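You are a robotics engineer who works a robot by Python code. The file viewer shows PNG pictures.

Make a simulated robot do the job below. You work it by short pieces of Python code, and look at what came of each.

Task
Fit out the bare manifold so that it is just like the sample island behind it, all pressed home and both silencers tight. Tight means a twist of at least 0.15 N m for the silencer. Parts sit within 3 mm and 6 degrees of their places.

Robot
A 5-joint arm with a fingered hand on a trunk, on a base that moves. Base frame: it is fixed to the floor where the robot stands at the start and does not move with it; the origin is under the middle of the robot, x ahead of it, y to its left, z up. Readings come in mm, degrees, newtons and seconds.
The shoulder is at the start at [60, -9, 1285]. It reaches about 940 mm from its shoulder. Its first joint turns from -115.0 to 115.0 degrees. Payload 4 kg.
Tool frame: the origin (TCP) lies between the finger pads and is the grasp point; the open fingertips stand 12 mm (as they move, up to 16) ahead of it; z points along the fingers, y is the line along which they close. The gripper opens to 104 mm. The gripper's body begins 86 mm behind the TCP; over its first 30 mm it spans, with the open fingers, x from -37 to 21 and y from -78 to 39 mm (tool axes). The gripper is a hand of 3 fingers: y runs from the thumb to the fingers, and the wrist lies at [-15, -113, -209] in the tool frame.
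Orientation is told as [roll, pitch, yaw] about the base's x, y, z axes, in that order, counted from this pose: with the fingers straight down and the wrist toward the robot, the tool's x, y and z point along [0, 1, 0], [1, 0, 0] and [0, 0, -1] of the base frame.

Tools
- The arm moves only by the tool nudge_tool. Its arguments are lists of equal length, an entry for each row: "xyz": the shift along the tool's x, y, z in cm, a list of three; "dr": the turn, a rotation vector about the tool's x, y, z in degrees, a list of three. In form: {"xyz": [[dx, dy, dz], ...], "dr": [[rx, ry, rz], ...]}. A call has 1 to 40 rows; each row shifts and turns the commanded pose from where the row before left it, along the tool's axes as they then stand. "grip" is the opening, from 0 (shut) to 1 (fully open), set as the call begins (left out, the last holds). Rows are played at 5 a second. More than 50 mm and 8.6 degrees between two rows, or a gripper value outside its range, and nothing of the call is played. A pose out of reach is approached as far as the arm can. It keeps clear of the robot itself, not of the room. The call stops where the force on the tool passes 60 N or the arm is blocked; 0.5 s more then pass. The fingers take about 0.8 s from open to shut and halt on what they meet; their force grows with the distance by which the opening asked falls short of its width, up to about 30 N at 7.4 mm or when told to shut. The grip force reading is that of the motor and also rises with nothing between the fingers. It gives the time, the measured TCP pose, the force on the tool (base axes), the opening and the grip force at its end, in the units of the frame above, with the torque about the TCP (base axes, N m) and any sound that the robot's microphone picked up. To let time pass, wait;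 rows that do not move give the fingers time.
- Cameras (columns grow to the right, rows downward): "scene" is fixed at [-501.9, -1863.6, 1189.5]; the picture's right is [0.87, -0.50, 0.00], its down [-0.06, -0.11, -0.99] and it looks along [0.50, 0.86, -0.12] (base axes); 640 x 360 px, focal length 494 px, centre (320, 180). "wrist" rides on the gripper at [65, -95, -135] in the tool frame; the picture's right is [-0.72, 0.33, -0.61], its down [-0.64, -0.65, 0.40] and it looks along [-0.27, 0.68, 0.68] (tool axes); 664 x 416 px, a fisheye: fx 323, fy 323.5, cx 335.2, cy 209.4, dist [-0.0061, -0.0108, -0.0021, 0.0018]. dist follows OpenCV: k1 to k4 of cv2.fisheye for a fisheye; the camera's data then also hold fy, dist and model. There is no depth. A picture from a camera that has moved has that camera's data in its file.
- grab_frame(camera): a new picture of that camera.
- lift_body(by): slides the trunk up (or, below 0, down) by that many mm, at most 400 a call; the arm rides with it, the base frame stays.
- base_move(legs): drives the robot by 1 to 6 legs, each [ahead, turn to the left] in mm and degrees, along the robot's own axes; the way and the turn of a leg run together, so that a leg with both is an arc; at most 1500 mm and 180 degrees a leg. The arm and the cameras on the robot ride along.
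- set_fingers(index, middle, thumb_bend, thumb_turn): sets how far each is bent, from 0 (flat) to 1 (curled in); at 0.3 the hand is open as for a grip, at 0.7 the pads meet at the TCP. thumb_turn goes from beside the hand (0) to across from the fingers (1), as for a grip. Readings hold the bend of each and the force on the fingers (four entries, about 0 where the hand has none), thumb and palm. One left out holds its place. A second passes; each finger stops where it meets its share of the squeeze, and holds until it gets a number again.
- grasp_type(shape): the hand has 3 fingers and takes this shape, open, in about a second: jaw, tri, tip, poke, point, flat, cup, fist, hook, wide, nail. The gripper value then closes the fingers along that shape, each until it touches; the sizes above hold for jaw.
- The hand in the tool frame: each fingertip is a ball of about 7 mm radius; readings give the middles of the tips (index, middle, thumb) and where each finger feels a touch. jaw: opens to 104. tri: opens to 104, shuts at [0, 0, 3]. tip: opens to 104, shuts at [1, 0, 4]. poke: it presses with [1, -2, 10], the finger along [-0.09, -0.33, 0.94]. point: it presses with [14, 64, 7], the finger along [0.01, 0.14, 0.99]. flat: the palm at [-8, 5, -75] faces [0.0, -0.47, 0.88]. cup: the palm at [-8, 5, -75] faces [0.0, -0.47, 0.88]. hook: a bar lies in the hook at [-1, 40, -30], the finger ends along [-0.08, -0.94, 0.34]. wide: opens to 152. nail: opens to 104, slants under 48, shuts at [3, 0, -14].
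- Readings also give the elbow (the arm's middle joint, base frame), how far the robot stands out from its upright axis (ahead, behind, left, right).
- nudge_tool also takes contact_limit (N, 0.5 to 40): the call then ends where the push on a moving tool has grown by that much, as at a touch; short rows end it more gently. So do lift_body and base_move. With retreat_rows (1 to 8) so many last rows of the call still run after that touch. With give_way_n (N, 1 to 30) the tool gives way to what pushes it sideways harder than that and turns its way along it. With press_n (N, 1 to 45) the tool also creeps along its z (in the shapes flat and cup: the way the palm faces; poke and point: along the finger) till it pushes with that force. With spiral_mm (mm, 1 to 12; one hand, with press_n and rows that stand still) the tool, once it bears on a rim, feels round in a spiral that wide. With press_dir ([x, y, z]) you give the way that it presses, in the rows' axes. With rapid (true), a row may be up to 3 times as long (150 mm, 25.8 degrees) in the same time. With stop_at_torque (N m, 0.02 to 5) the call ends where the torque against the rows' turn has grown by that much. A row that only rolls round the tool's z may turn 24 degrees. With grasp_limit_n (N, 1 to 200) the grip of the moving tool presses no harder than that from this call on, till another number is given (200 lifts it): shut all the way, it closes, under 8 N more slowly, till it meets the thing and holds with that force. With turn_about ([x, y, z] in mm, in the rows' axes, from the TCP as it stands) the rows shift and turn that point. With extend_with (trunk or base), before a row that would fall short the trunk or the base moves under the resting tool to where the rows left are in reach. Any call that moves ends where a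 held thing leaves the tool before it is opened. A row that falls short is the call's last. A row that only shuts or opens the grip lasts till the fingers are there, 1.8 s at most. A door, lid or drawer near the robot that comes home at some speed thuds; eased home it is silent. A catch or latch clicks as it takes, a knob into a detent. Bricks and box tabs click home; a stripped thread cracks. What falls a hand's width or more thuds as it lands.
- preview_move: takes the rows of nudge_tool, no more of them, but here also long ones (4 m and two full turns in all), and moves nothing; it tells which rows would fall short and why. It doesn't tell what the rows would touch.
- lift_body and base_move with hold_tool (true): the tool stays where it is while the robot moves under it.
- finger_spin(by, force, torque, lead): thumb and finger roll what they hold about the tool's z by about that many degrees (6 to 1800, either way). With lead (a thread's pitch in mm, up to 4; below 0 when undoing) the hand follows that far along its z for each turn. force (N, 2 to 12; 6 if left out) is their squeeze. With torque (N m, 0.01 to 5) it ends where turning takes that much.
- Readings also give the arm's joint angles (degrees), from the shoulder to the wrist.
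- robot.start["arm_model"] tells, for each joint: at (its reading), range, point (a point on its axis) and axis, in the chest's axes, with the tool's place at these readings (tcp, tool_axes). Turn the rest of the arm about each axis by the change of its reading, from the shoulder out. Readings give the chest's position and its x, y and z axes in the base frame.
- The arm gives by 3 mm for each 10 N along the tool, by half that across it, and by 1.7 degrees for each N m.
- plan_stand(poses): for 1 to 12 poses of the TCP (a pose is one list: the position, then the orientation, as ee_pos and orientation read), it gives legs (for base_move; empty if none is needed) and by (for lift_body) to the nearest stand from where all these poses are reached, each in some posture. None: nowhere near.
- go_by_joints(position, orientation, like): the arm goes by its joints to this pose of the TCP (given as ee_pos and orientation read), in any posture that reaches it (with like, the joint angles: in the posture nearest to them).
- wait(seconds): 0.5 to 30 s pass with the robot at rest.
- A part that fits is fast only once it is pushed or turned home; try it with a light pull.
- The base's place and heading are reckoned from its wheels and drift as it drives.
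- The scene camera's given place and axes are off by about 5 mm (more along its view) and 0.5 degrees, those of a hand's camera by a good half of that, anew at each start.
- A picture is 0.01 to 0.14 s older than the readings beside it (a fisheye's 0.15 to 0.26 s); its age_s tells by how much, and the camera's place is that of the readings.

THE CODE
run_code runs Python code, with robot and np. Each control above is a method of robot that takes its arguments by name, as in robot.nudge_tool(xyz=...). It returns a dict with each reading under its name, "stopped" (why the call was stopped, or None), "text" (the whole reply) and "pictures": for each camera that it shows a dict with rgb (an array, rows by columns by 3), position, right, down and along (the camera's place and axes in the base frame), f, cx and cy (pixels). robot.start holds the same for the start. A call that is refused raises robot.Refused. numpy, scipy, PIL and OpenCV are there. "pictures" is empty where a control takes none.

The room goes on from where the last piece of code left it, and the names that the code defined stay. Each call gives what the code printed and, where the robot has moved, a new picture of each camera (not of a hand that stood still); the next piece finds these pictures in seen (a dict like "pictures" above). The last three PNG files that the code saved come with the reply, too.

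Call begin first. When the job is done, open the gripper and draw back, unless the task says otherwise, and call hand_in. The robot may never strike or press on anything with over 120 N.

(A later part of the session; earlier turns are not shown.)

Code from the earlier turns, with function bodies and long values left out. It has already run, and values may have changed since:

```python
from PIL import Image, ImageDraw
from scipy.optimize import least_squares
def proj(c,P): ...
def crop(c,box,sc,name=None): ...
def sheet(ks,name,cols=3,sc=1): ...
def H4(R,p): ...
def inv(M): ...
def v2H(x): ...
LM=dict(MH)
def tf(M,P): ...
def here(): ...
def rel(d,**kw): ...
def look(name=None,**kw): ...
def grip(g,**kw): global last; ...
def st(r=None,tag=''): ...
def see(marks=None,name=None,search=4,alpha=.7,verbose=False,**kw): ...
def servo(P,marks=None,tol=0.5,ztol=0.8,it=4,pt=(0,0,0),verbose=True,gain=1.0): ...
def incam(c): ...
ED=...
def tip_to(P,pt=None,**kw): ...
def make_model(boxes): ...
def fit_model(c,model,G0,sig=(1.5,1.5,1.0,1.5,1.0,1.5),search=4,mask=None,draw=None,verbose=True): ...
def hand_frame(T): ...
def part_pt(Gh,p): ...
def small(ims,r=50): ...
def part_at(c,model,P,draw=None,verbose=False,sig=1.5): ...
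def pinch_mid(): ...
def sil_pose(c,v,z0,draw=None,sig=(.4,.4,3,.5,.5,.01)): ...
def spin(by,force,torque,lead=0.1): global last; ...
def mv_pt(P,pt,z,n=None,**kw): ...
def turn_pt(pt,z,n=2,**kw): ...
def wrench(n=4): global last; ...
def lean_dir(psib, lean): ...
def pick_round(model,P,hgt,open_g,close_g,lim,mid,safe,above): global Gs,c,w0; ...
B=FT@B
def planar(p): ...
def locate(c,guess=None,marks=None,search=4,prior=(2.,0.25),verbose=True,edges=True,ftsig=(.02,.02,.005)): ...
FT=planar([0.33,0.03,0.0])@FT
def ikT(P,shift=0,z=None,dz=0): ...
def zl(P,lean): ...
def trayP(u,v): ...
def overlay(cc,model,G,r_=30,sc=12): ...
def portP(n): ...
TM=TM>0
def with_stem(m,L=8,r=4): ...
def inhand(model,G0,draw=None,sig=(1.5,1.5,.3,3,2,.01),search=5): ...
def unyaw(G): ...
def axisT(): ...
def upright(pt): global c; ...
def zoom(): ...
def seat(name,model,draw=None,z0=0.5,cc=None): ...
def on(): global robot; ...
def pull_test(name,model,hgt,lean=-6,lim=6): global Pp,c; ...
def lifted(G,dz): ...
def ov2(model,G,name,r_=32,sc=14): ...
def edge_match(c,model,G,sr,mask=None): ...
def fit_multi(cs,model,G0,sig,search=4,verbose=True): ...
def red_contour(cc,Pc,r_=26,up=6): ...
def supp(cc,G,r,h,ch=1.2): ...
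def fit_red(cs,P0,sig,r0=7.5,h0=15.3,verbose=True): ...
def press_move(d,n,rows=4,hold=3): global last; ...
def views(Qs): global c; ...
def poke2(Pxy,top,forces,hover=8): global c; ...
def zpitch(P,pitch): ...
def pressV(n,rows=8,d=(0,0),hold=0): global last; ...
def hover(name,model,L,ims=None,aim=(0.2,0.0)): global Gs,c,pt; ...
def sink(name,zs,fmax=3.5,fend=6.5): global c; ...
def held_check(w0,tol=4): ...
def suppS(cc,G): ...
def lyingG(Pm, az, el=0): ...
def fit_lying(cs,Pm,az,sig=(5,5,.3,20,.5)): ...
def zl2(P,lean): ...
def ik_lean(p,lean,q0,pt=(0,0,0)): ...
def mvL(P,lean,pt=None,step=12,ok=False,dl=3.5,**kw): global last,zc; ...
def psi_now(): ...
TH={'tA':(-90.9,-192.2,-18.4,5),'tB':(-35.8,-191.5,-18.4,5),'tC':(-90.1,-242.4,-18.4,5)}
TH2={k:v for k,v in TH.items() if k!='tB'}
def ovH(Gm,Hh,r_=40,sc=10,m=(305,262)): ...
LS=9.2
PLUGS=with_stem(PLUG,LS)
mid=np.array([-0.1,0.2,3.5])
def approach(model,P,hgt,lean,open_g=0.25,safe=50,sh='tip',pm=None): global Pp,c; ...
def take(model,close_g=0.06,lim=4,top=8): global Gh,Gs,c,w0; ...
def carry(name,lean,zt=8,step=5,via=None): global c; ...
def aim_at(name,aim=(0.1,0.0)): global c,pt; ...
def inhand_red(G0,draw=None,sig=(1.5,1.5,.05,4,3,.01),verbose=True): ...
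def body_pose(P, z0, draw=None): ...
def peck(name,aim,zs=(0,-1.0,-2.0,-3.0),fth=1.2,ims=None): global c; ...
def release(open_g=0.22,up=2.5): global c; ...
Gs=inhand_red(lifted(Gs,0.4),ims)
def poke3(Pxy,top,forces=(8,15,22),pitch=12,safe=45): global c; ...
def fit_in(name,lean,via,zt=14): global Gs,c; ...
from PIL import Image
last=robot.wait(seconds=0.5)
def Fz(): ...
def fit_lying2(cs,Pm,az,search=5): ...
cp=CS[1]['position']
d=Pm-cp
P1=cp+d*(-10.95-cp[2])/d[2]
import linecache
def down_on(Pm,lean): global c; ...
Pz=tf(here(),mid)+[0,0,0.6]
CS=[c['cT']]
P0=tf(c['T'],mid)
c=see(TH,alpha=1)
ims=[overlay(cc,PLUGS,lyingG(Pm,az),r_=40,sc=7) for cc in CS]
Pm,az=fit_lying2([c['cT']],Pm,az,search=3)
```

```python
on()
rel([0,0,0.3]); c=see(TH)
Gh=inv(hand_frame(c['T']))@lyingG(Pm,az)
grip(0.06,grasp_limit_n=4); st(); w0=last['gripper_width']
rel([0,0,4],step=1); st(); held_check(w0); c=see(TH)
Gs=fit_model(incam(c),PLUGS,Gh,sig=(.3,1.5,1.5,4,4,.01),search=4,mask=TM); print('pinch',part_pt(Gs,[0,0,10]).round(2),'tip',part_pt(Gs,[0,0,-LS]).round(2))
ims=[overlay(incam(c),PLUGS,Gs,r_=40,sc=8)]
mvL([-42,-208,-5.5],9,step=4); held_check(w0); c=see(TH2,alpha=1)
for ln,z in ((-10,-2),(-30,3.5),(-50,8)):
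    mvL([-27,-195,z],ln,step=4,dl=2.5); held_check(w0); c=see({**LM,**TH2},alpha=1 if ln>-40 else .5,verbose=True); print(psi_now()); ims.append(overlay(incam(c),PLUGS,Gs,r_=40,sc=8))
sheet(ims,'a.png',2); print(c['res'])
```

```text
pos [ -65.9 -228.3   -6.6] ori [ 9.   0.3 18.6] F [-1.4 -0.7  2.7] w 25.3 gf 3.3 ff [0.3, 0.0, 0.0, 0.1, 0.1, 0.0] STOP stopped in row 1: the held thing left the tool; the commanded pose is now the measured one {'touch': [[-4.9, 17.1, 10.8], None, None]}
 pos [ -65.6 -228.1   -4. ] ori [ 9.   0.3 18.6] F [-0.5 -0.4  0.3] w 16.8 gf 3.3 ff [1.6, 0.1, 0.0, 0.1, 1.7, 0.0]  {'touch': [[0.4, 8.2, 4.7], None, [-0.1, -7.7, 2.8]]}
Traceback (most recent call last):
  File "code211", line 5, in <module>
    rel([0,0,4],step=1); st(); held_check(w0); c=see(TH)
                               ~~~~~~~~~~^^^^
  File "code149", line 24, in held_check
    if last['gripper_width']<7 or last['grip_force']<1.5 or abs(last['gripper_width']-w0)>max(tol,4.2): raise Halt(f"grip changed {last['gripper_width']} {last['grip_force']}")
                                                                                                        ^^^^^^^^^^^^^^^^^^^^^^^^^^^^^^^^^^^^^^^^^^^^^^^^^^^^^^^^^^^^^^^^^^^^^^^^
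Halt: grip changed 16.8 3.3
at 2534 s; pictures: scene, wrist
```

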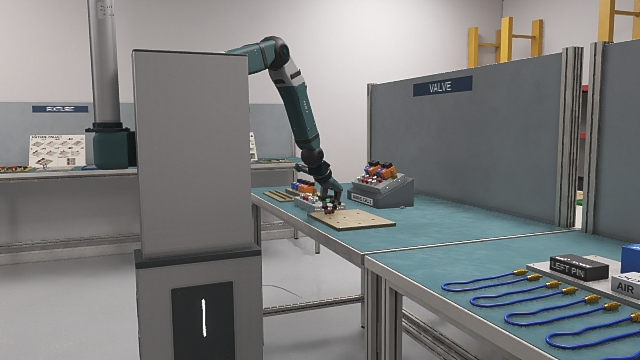

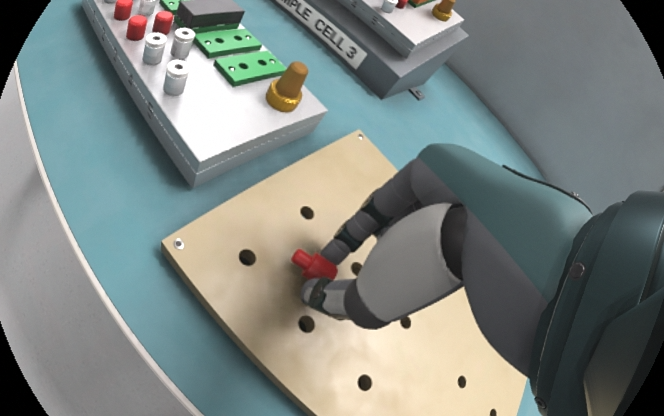

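```python
on()
c=see(TH,alpha=1); print((tf(c['T'],mid)-Pm).round(2))
Gs=fit_model(incam(c),PLUGS,Gh,sig=(.3,2,1.5,4,4,.01),search=4,mask=TM); print('pinch',part_pt(Gs,[0,0,10]).round(2),'tip',part_pt(Gs,[0,0,-LS]).round(2), 'world',tf(c['T'],part_pt(Gs,[0,0,10])).round(2))
print(last['fingertips'])
sheet([overlay(incam(c),PLUGS,Gs,r_=40,sc=9),overlay(incam(c),PLUGS,Gh,r_=40,sc=9)],'a.png',2)
```

```text
[ 0.24 -0.71  3.59]
fit [1.24, 10.58, -5.89, 61.31, 64.21, -71.18] n 76 / 129 med px 0.38 sd [0.29, 0.22, 0.1, 0.76, 0.91, 0.01]
pinch [0.69 1.67 4.43] tip [19.67  0.84  7.23] world [ -64.64 -226.58   -8.16]
[[0.8, 13.4, 3.3], [-8.6, -4.7, -54.1], [0.5, -14.0, 1.6]]
at 2534 s; pictures: scene, wrist, a.png
```

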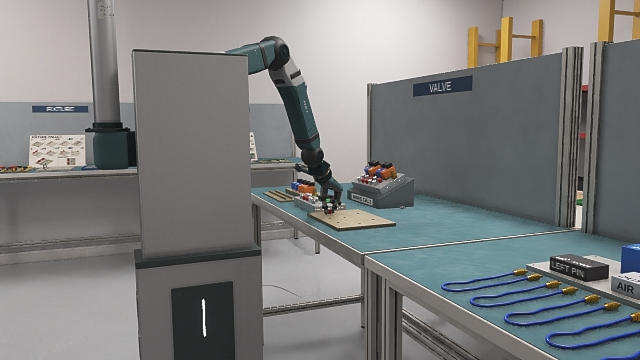

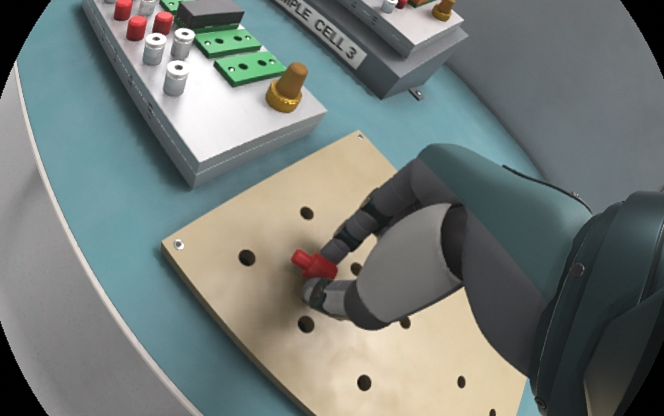

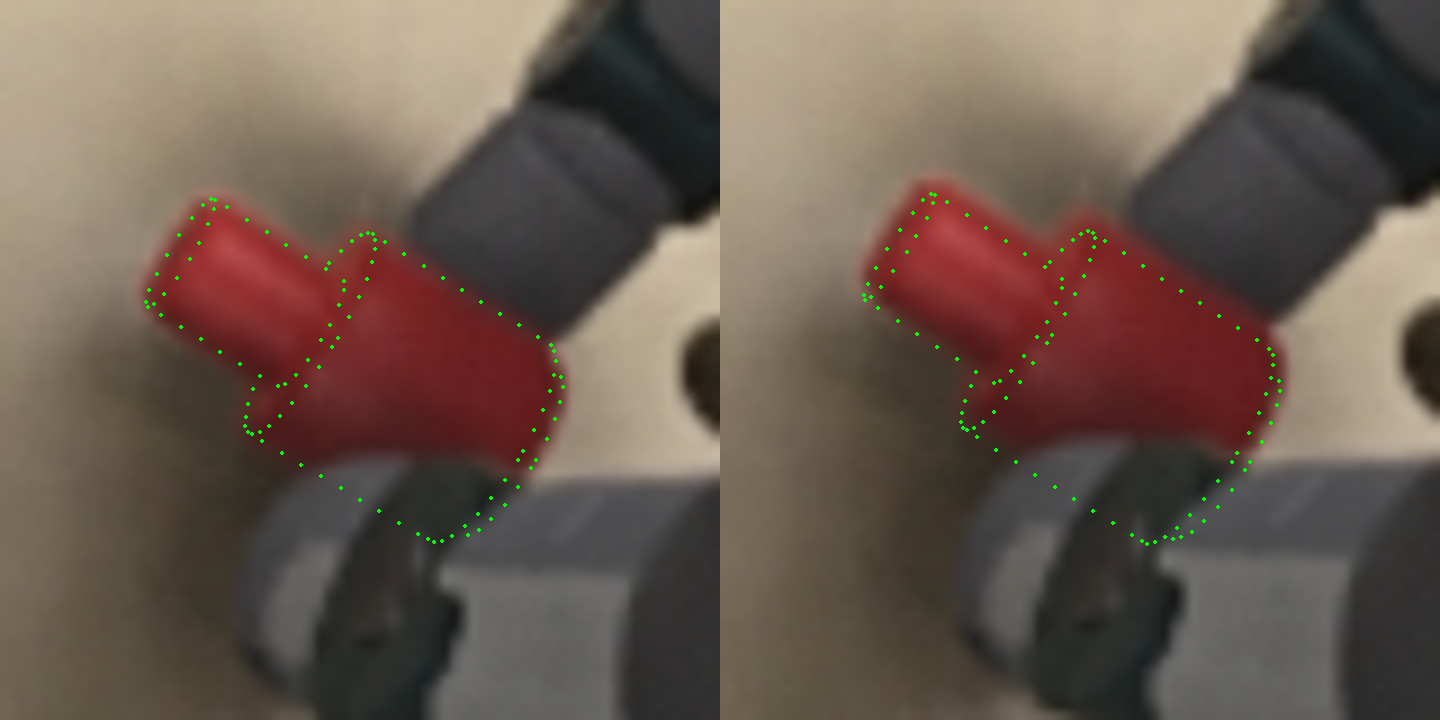

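```python
on()
w0=last['gripper_width']
Gs=lifted(Gs,1.6); Gs=fit_model(incam(c),PLUGS,Gs,sig=(.2,2,1.5,4,4,.01),search=3,mask=TM); print('pinch',part_pt(Gs,[0,0,10]).round(2),'tip',part_pt(Gs,[0,0,-LS]).round(2))
ims=[overlay(incam(c),PLUGS,Gs,r_=40,sc=8)]
mvL([-42,-208,-5.5],9,step=4); held_check(w0); c=see(TH2,alpha=1)
for ln,z in ((-10,-2),(-30,3.5),(-50,8)):
    mvL([-27,-195,z],ln,step=4,dl=2.5); held_check(w0); c=see({**LM,**TH2},alpha=1 if ln>-40 else .5,verbose=True); print(psi_now()); ims.append(overlay(incam(c),PLUGS,Gs,r_=40,sc=8))
sheet(ims,'a.png',2); print(c['res'])
```

```text
fit [0.1, 11.18, -4.21, 61.67, 64.33, -71.18] n 85 / 129 med px 0.4 sd [0.2, 0.16, 0.09, 0.79, 0.92, 0.01]
pinch [1.29 0.5  2.8 ] tip [20.29 -0.27  5.5 ]
loc n 2 edges ['mB', 'mF', 'mR', 'tL', 'tF', 'tB'] med 0.05 pos [-2.5870e+01 -1.9363e+02 -1.9000e-01] ori [-9.95 -0.26 45.81] corr [-0.38  0.04 -0.36 -0.06 -0.01  0.25  0.   -0.    0.  ] sd [0.07 0.06 0.11]
[45.8 -9.9  0.3]
loc n 3 edges ['mF', 'mR', 'tL', 'tF'] med 0.05 pos [ -30.54 -195.67    8.49] ori [-30.36   0.39  67.95] corr [ 0.72 -0.76  0.04 -0.44 -0.32 -0.46  0.    0.    0.  ] sd [0.11 0.08 0.18]
[ 67.9 -30.4  -0.4]
loc n 2 edges ['mF', 'mR', 'tL', 'tF'] med 0.07 pos [ -29.68 -196.63   10.  ] ori [-50.34   0.25  80.64] corr [-1.09  0.07  0.64 -0.46 -0.06 -0.2   0.    0.    0.  ] sd [0.2  0.16 0.18]
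[ 80.6 -50.3  -0.2]
{'tA': [0.06, 0.61], 'tC': [0.61, -0.07], 'mF': (0.26, 12), 'mR': (-0.97, 4), 'tL': (0.36, 21), 'tF': (0.02, 19)}
at 2545 s; pictures: scene, wrist, a.png
```

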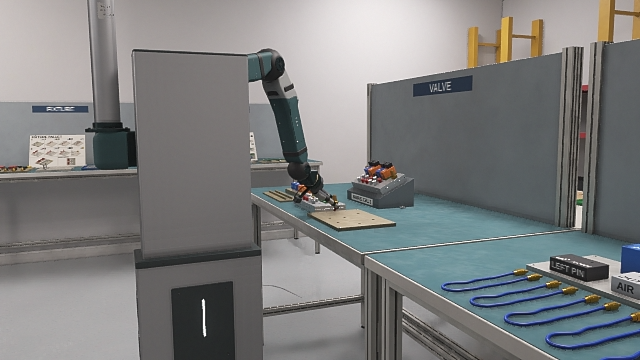

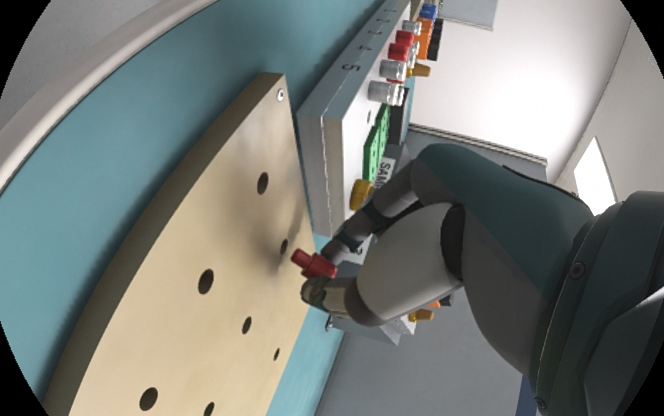

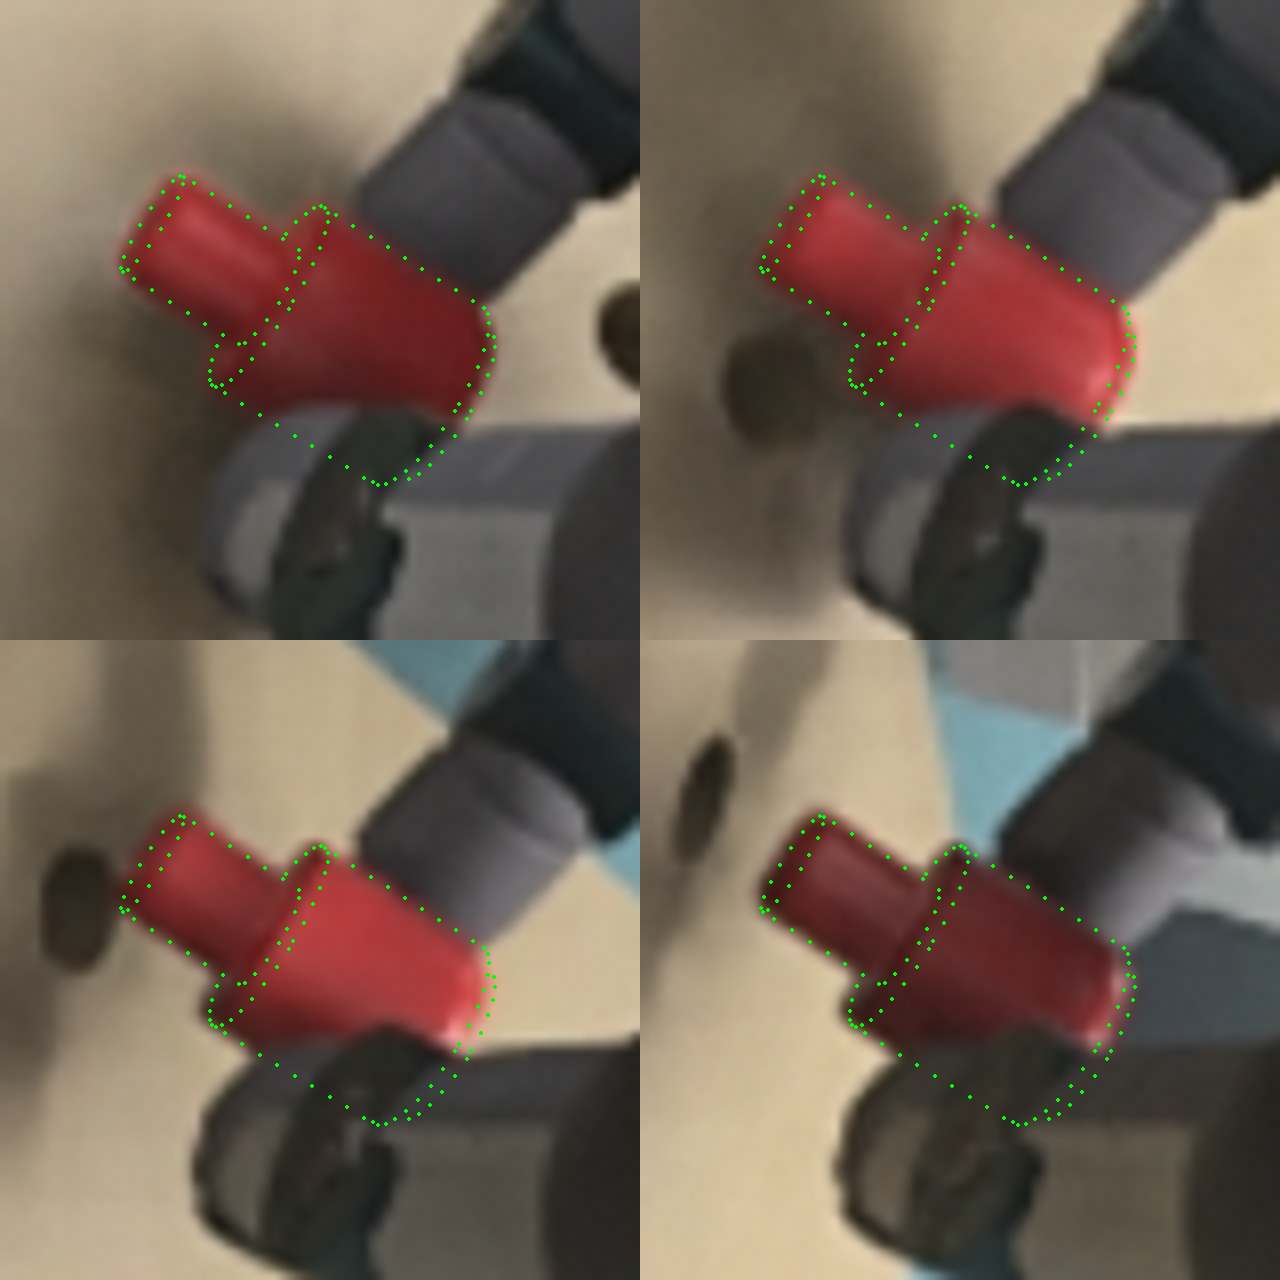

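```python
on()
Gs=fit_model(incam(c),PLUGS,Gs,sig=(.2,1.5,1.5,4,4,.01),search=3,mask=TM); pt=part_pt(Gs,[0,0,-LS]); print(pt)
H=np.array(TH['tB'][:3]); xh=np.array([-np.sin(np.radians(psi_now()[0])),np.cos(np.radians(psi_now()[0])),0])
print('tip-H',(tf(c['T'],pt)-H).round(2),'axis',axisT().round(2))
c=servo(H+0.7*xh+[0,0,4.5],{**TH},tol=.45,ztol=.8,pt=pt,gain=.7); ims=[ovH(Gs,H)]; held_check(w0)
F0z=wrench(2)[0]; aim=H+0.7*xh
for z in (2.5,1,-0.3,-1.5,-2.5):
    p=tf(c['T'],pt); e=(aim-p)[:2]*.6
    rel([e[0],e[1],H[2]+z-p[2]],step=1.0,hold=3); F=B[:3,:3]@np.array(last['mean force'])-F0z
    c=see(TH2); print((tf(c['T'],pt)-H).round(2),F.round(1),last['grip_force'])
    if np.linalg.norm(F)>1.3: break
ims.append(ovH(Gs,H)); sheet(ims,'a.png',2)
```

```text
fit [-0.0, 12.0, -4.27, 60.92, 58.47, -75.84] n 93 / 129 med px 0.38 sd [0.19, 0.16, 0.08, 0.65, 0.8, 0.01]
[20.95991541  0.26852177  6.35232834]
tip-H [-2.22 -3.57  8.21] axis [ 0.44 -0.1   0.89]
  servo n 3 err [ 1.64  3.62 -3.55] ori [-50.18   0.18  80.76]
  servo n 2 err [ 0.38  1.68 -1.  ] ori [-50.41   0.91  80.84]
  servo n 2 err [ 0.48 -0.67 -0.92] ori [-50.41   0.82  80.97]
  servo n 2 err [ 0.63 -0.73 -0.97] ori [-50.36   0.83  80.98]
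  servo n 2 err [-0.23 -0.5   0.3 ] ori [-50.25   0.8   81.07]
[-0.09 -0.36  2.92] [ 0.1 -0.   0.4] 2.9
[0.63 0.55 0.95] [ 0.7 -0.5  2.2] 4.5
at 2554 s; pictures: scene, wrist, a.png
```

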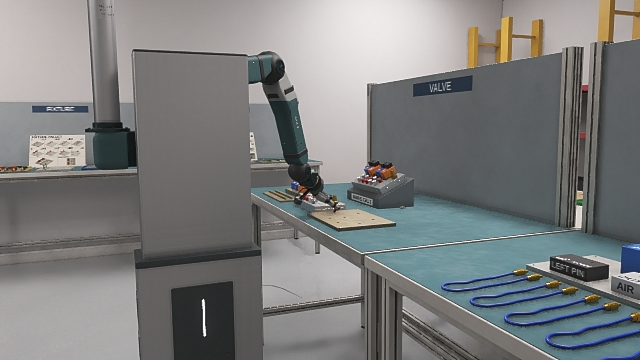

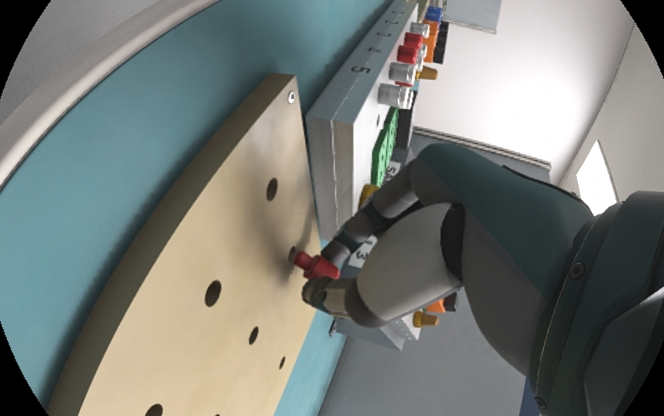

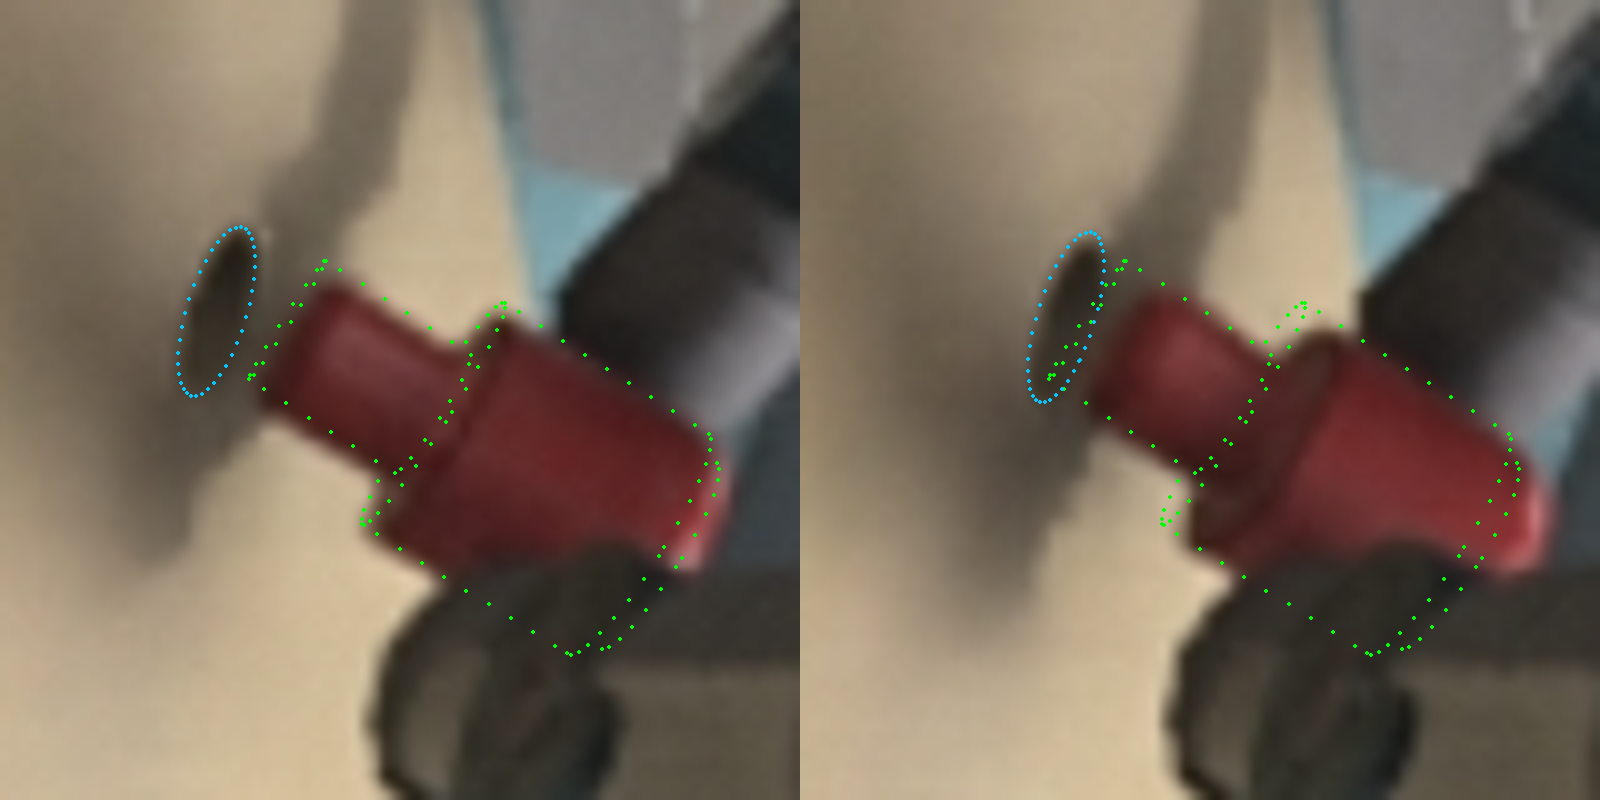

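```python
on(); st(); print(last['fingertips'])
rel([0,0,7],step=1.5); st(); held_check(w0); c=see(TH,verbose=True); print(last['fingertips'])
G0=Gs@H4(np.eye(3),[0,0,2]); ims=[]
G1=inhand_red(G0,ims,sig=(.3,2,2,10,6,.01)); print('pinch',part_pt(G1,[0,0,10]).round(2),'tip',part_pt(G1,[0,0,-LS]).round(2))
G2=fit_model(incam(c),PLUGS,G1,sig=(.2,1.5,1.5,8,4,.01),search=2.5,mask=TM); print('pinch',part_pt(G2,[0,0,10]).round(2),'tip',part_pt(G2,[0,0,-LS]).round(2))
ims=[ovH(G1,H),ovH(G2,H)]; sheet(ims,'a.png',2)
```

```text
pos [ -26.9 -192.     2.8] ori [-50.1   0.3  80.8] F [ 1.1 -0.6  2.6] w 12.8 gf 4.5 ff [2.9, 0.1, 0.0, 0.0, 3.6, 0.0]  {'touch': [[0.4, 7.7, 4.6], None, [0.4, -6.4, 4.0]]}
[[0.2, 13.8, 3.9], [-9.4, -1.7, -54.0], [0.5, -13.0, 2.4]]
 pos [ -26.7 -193.5    9.8] ori [-50.1   0.3  80.8] F [ 0.8  0.3 -0.1] w 13.7 gf 2.5 ff [2.2, 0.1, 0.0, 0.1, 2.2, 0.1]  {'touch': [[-0.4, 9.2, 5.4], None, [0.6, -6.9, 3.4]]}
loc n 3 edges ['mF', 'mR', 'tL', 'tF'] med 0.07 pos [ -26.99 -192.13    9.46] ori [-50.2    0.68  81.18] corr [-0.27  0.37 -0.52 -0.3  -0.06  0.35  0.    0.    0.  ] sd [0.17 0.12 0.12]
[[0.2, 13.8, 3.9], [-8.8, -2.7, -54.1], [1.5, -12.3, 2.7]]
  red fit 1 [0.33, 10.38, -3.87, 63.34, 58.32, -76.53] n 74 med 0.29
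  red fit 2 [0.25, 10.6, -3.8, 64.0, 62.63, -73.17] n 52 med 0.37
pinch [0.7  0.12 2.39] tip [19.71  0.38  5.1 ]
fit [0.15, 10.88, -3.79, 64.36, 62.0, -73.82] n 91 / 129 med px 0.36 sd [0.19, 0.16, 0.08, 0.7, 0.79, 0.01]
pinch [ 0.99 -0.12  2.33] tip [19.97  0.4   5.13]
at 2556 s; pictures: scene, wrist, a.png
```

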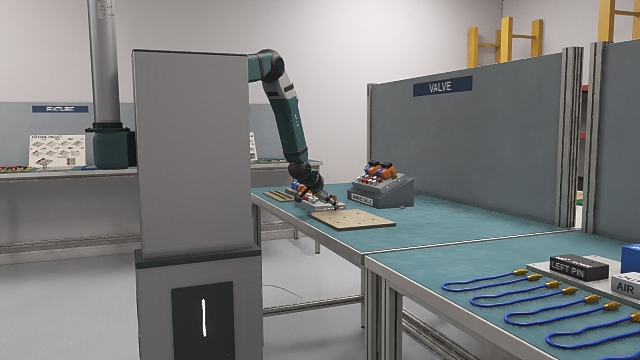

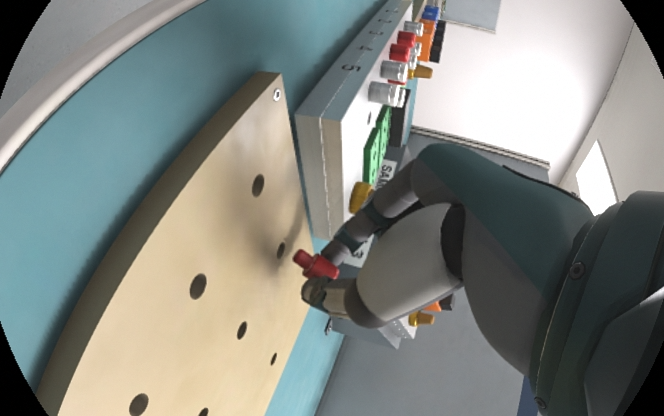

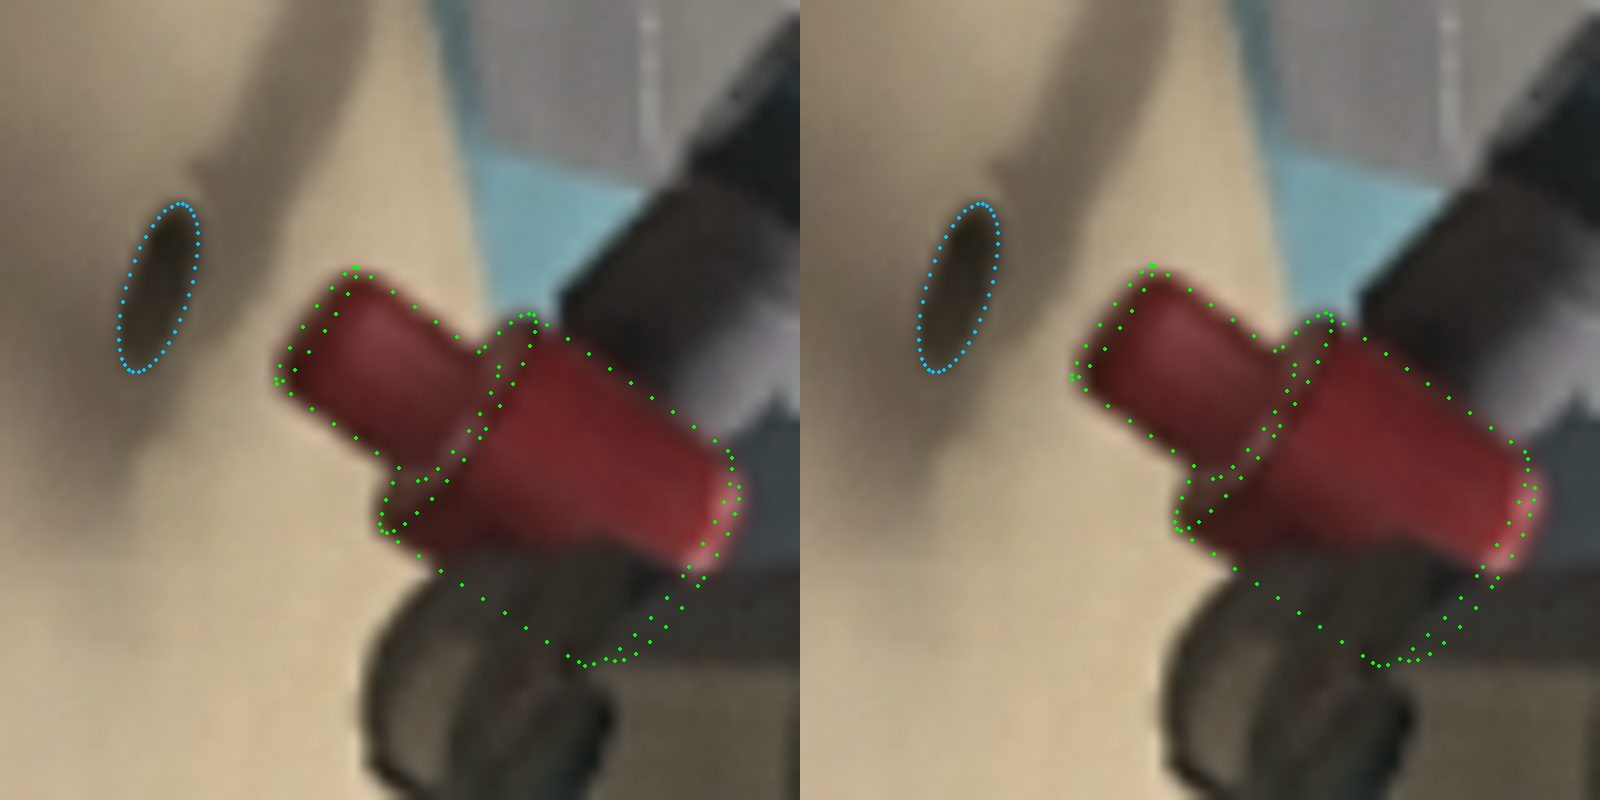

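```python
on()
Gs=G1.copy(); pt=part_pt(Gs,[0,0,-LS]); print(axisT().round(2))
c=servo(H+1.5*xh+[0,0,5.5],TH2,tol=.45,ztol=.8,pt=pt,gain=.6); ims=[ovH(Gs,H,sc=7)]; held_check(w0)
F0z=wrench(2)[0]
for z,a in ((3.5,1.5),(2,1.5),(0.7,1.2),(-0.5,0.9),(-1.5,0.8),(-2.5,0.8)):
    p=tf(c['T'],pt); e=(H+a*xh-p)[:2]*.5
    rel([e[0],e[1],H[2]+z-p[2]],step=1.0,hold=3); F=B[:3,:3]@np.array(last['mean force'])-F0z
    c=see(TH2); print((tf(c['T'],pt)-H).round(2),F.round(1),last['grip_force']); ims.append(ovH(Gs,H,sc=7))
    if np.linalg.norm(F)>1.3: break
sheet(ims[-6:],'a.png',3)
```

```text
[ 0.52 -0.08  0.85]
  servo n 2 err [-1.77 -0.48 -4.07] ori [-50.36   0.78  81.01]
  servo n 2 err [-0.51 -0.79 -1.86] ori [-50.2    0.77  81.1 ]
  servo n 2 err [ 0.83  0.18 -0.39] ori [-50.27   0.85  80.99]
  servo n 2 err [-0.34  0.44 -0.24] ori [-50.39   0.87  80.9 ]
[-1.21  0.11  3.2 ] [-0.2 -0.   0.2] 3.2
[-1.3   0.13  2.15] [0.2 0.1 0.2] 3.3
[-1.31 -0.02  2.22] [0.3 0.4 0. ] 2.9
[-1.05 -0.15 -1.1 ] [ 0.4 -0.7  1.2] 3.2
at 2567 s; pictures: scene, wrist, a.png
```

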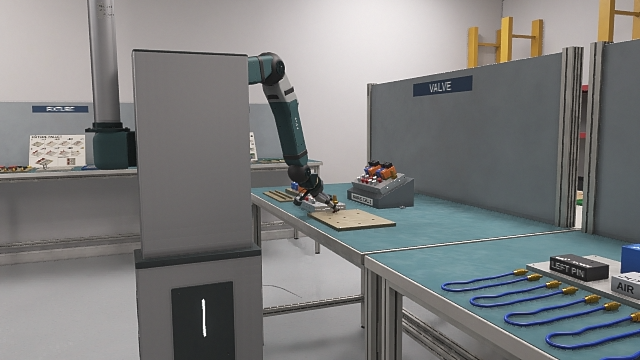

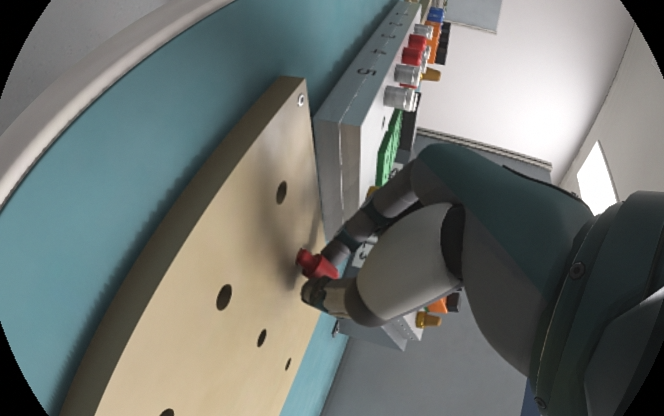

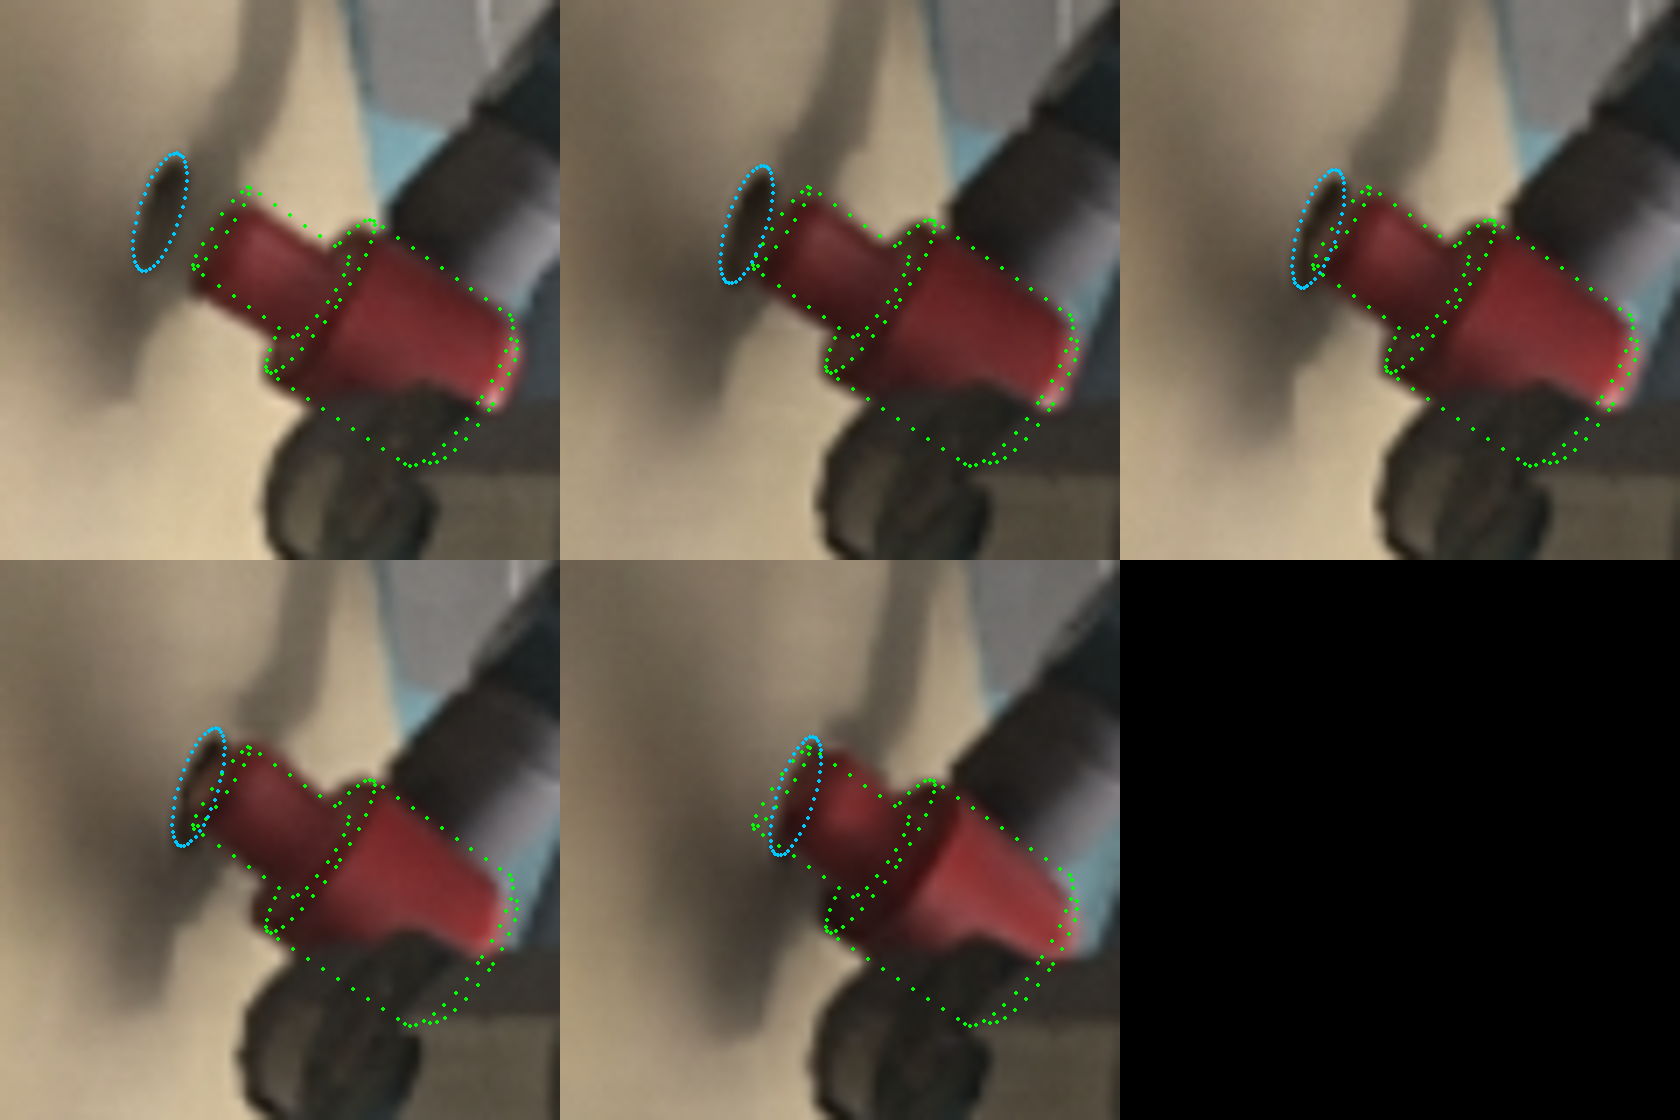

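```python
on(); st(); print(last['fingertips'])
c=see(TH2)
def enh(c,box=(280,235,340,295),sc=14,g=0.55):
    a=np.array(crop(c,box,sc)).astype(np.float32)/255; return Image.fromarray((np.clip(a*1.3,0,1)**g*255).astype(np.uint8))
G2=fit_model(incam(c),PLUGS,Gs@v2H([0,0,1,-8,0,0]),sig=(.3,2,2,12,8,.01),search=3,mask=TM); print('pinch',part_pt(G2,[0,0,10]).round(2),'tip',part_pt(G2,[0,0,-LS]).round(2),(tf(c['T'],part_pt(G2,[0,0,-LS]))-H).round(2))
sheet([enh(c),ovH(G2,H,r_=30,sc=14,m=(310,265))],'a.png',2)
```

```text
pos [ -28.4 -193.1   -0.8] ori [-50.2   0.5  80.7] F [ 0.  -0.   0.9] w 13.3 gf 3.2 ff [2.1, 0.1, 0.0, 0.0, 3.1, 0.0]  {'touch': [[-0.3, 7.8, 5.5], None, [1.5, -7.0, 4.0]]}
[[0.9, 14.0, 3.7], [-8.9, -2.6, -53.1], [1.2, -12.6, 3.3]]
fit [0.5, 9.82, -3.64, 71.37, 77.81, -62.83] n 78 / 126 med px 0.26 sd [0.29, 0.2, 0.13, 0.76, 0.73, 0.01]
pinch [-0.05  1.23  5.03] tip [18.91 -0.18  2.35] [-2.67 -0.34  1.3 ]
at 2568 s; pictures: scene, wrist, a.png
```

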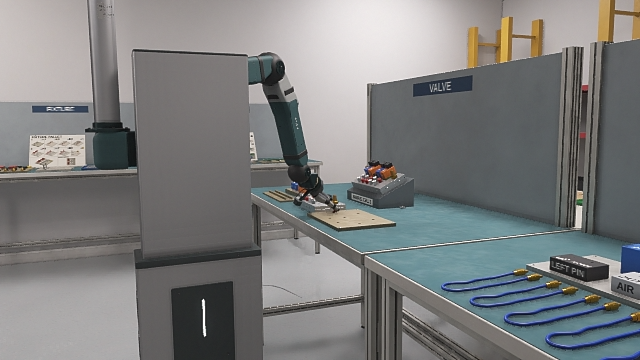

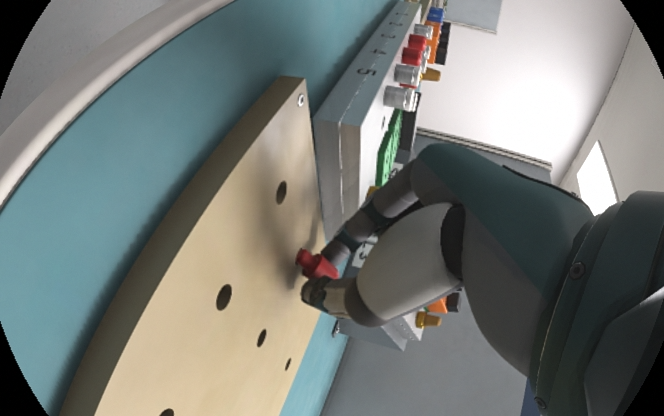

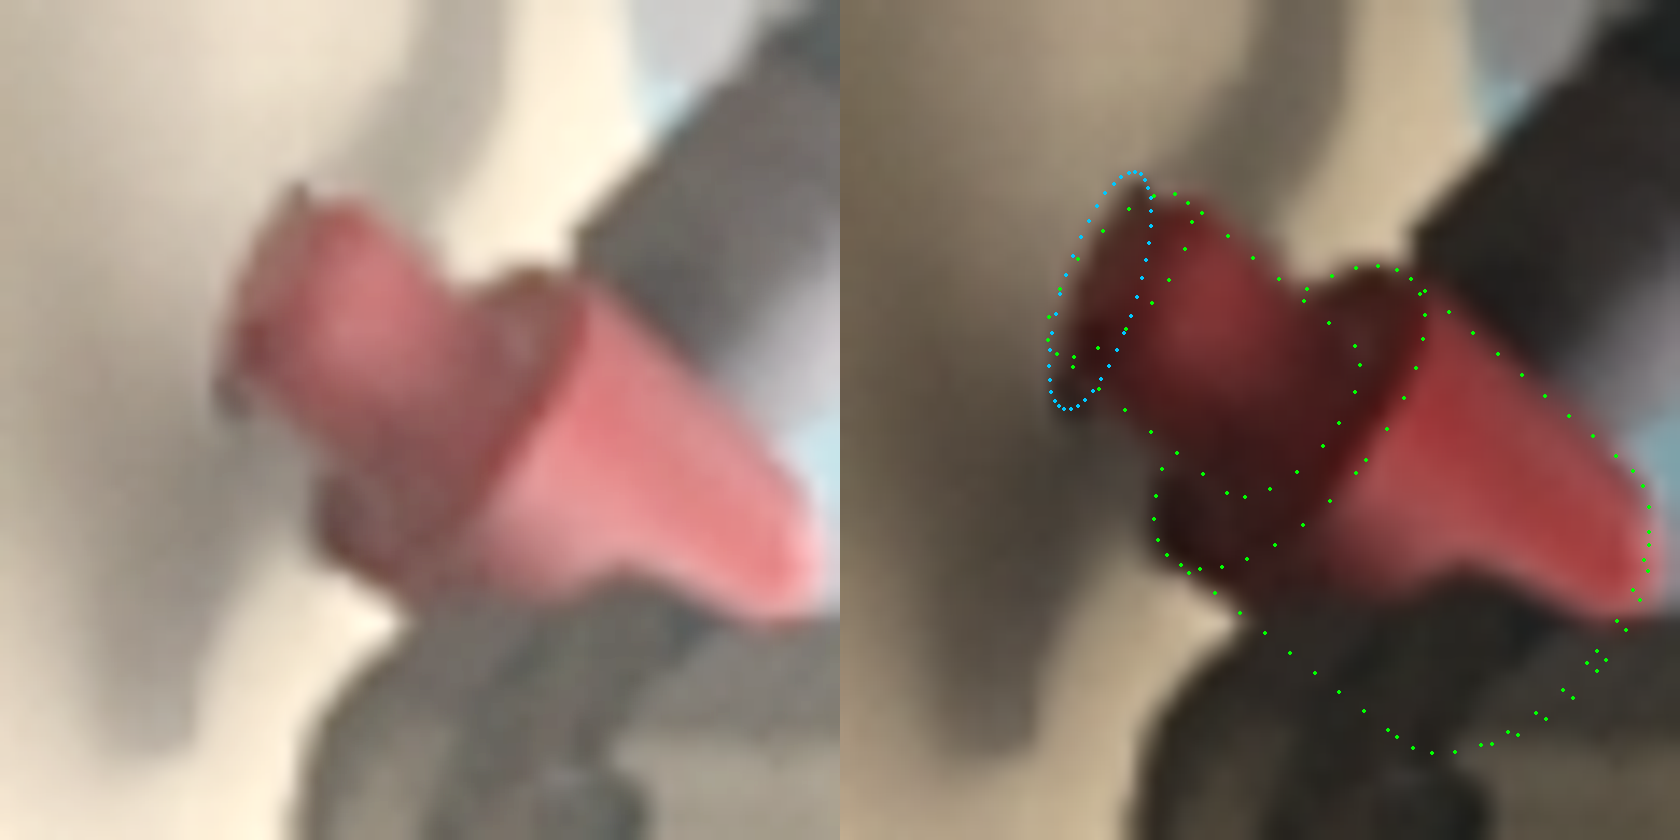

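```python
on()
rel([1.5,0,3],step=1); rel([0,0,6],step=1.5); st(); held_check(w0); c=see(TH); print(last['fingertips'])
ims=[]; G1=inhand_red(G2,None,sig=(.3,2,2,10,6,.01)); G1=fit_model(incam(c),PLUGS,G1,sig=(.3,1.5,1.5,8,4,.01),search=2.5,mask=TM); print('pinch',part_pt(G1,[0,0,10]).round(2),'tip',part_pt(G1,[0,0,-LS]).round(2))
ovH(G1,H).save('a.png')
for k in ('tB','tL','tF'): print(k,ED[k])
print(FT.round(3))
```

```text
pos [ -28.  -194.     6.3] ori [-50.2   0.5  80.7] F [-0.2 -0.  -0.7] w 13.3 gf 3.2 ff [2.4, 0.0, 0.0, 0.0, 2.5, 0.0]  {'touch': [[-0.2, 9.1, 5.2], None, [0.1, -7.2, 3.4]]}
[[0.4, 13.7, 4.2], [-8.9, -2.6, -53.1], [0.0, -13.4, 2.8]]
  red fit 1 [0.16, 9.04, -3.63, 66.81, 76.05, -62.44] n 64 med 0.33
  red fit 2 [0.1, 9.01, -3.52, 67.15, 79.41, -58.84] n 59 med 0.41
fit [-0.23, 9.95, -3.22, 66.5, 74.01, -64.09] n 89 / 126 med px 0.39 sd [0.28, 0.21, 0.22, 0.78, 0.86, 0.01]
pinch [0.01 0.78 3.64] tip [19.09 -1.17  2.83]
tB [0, 75.2, -18.6, (-460, -180), 1]
tL [1, np.float64(-174.94559391311978), np.float64(-18.51050545539582), (-125, 70), 1]
tF [0, np.float64(-130.20581935044666), np.float64(-19.269059154157958), (-460, -180), -1]
[[ 1.0000e+00 -1.4000e-02  0.0000e+00  1.6370e+00]
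 [ 1.4000e-02  1.0000e+00  0.0000e+00  1.9008e+01]
 [ 0.0000e+00  0.0000e+00  1.0000e+00  0.0000e+00]
 [ 0.0000e+00  0.0000e+00  0.0000e+00  1.0000e+00]]
at 2571 s; pictures: scene, wrist, a.png
```

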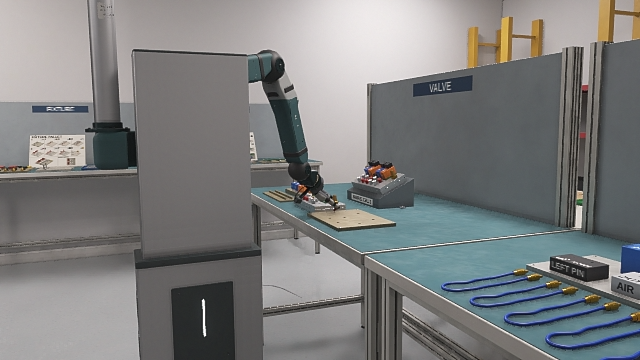

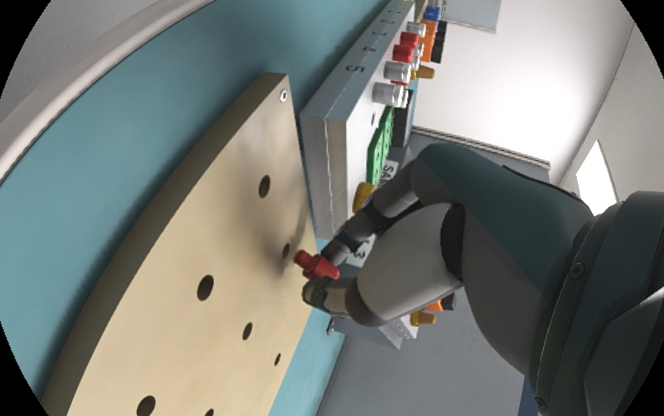

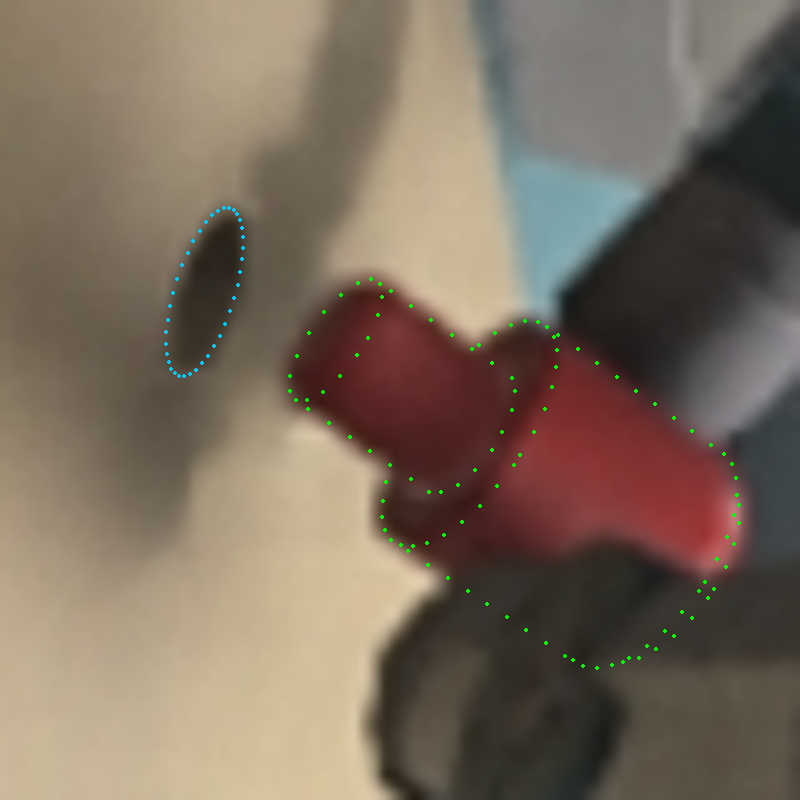

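```python
on()
Gs=G1.copy(); pt=part_pt(Gs,[0,0,-LS]); pin=part_pt(Gs,[0,0,10])
mvL([10,-235,6],-50,pt=pin,step=5,contact_limit=4); held_check(w0); c=see(TH,verbose=True); print(psi_now())
mvL([62,-235,6],-50,pt=pin,step=5,contact_limit=4); held_check(w0); c=see(TH,verbose=True); print(psi_now(),c['cT']['position'].round(0)); st()
im=Image.fromarray(c['cT']['rgb']).resize((1328,832),Image.BICUBIC); d=ImageDraw.Draw(im)
for v in np.arange(-320,-174,4):
    p=(proj(c['cT'],tf(FT,[75.2,v,-18.5]))+.5)*2; d.ellipse([p[0]-1.5,p[1]-1.5,p[0]+1.5,p[1]+1.5],fill=(0,255,0))
im.save('a.png')
```

```text
loc n 3 edges ['mF', 'tL', 'tF'] med 0.04 pos [   8.52 -234.93    9.13] ori [-5.038e+01  7.000e-02  7.619e+01] corr [ 1.29  0.68 -0.29 -0.37  0.01  0.17  0.    0.    0.  ] sd [0.13 0.16 0.18]
[ 76.2 -50.4  -0.1]
loc n 1 edges ['tL'] med 0.03 pos [  60.72 -233.89    5.87] ori [-4.995e+01 -6.000e-02  7.409e+01] corr [ 1.32  0.84 -0.99 -0.05 -0.03  0.06 -0.    0.   -0.  ] sd [1.01 1.43 0.87]
[ 74.1 -49.9   0.1] [-111. -288.   43.]
 pos [  60.4 -234.2    6.1] ori [-49.9  -0.1  74.1] F [ 0.2 -0.1  0.4] w 13.9 gf 3.1 ff [2.1, 0.0, 0.1, 0.1, 2.3, 0.1]  {'touch': [[0.1, 9.4, 4.4], None, [1.1, -6.8, 3.5]]}
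at 2577 s; pictures: scene, wrist, a.png
```

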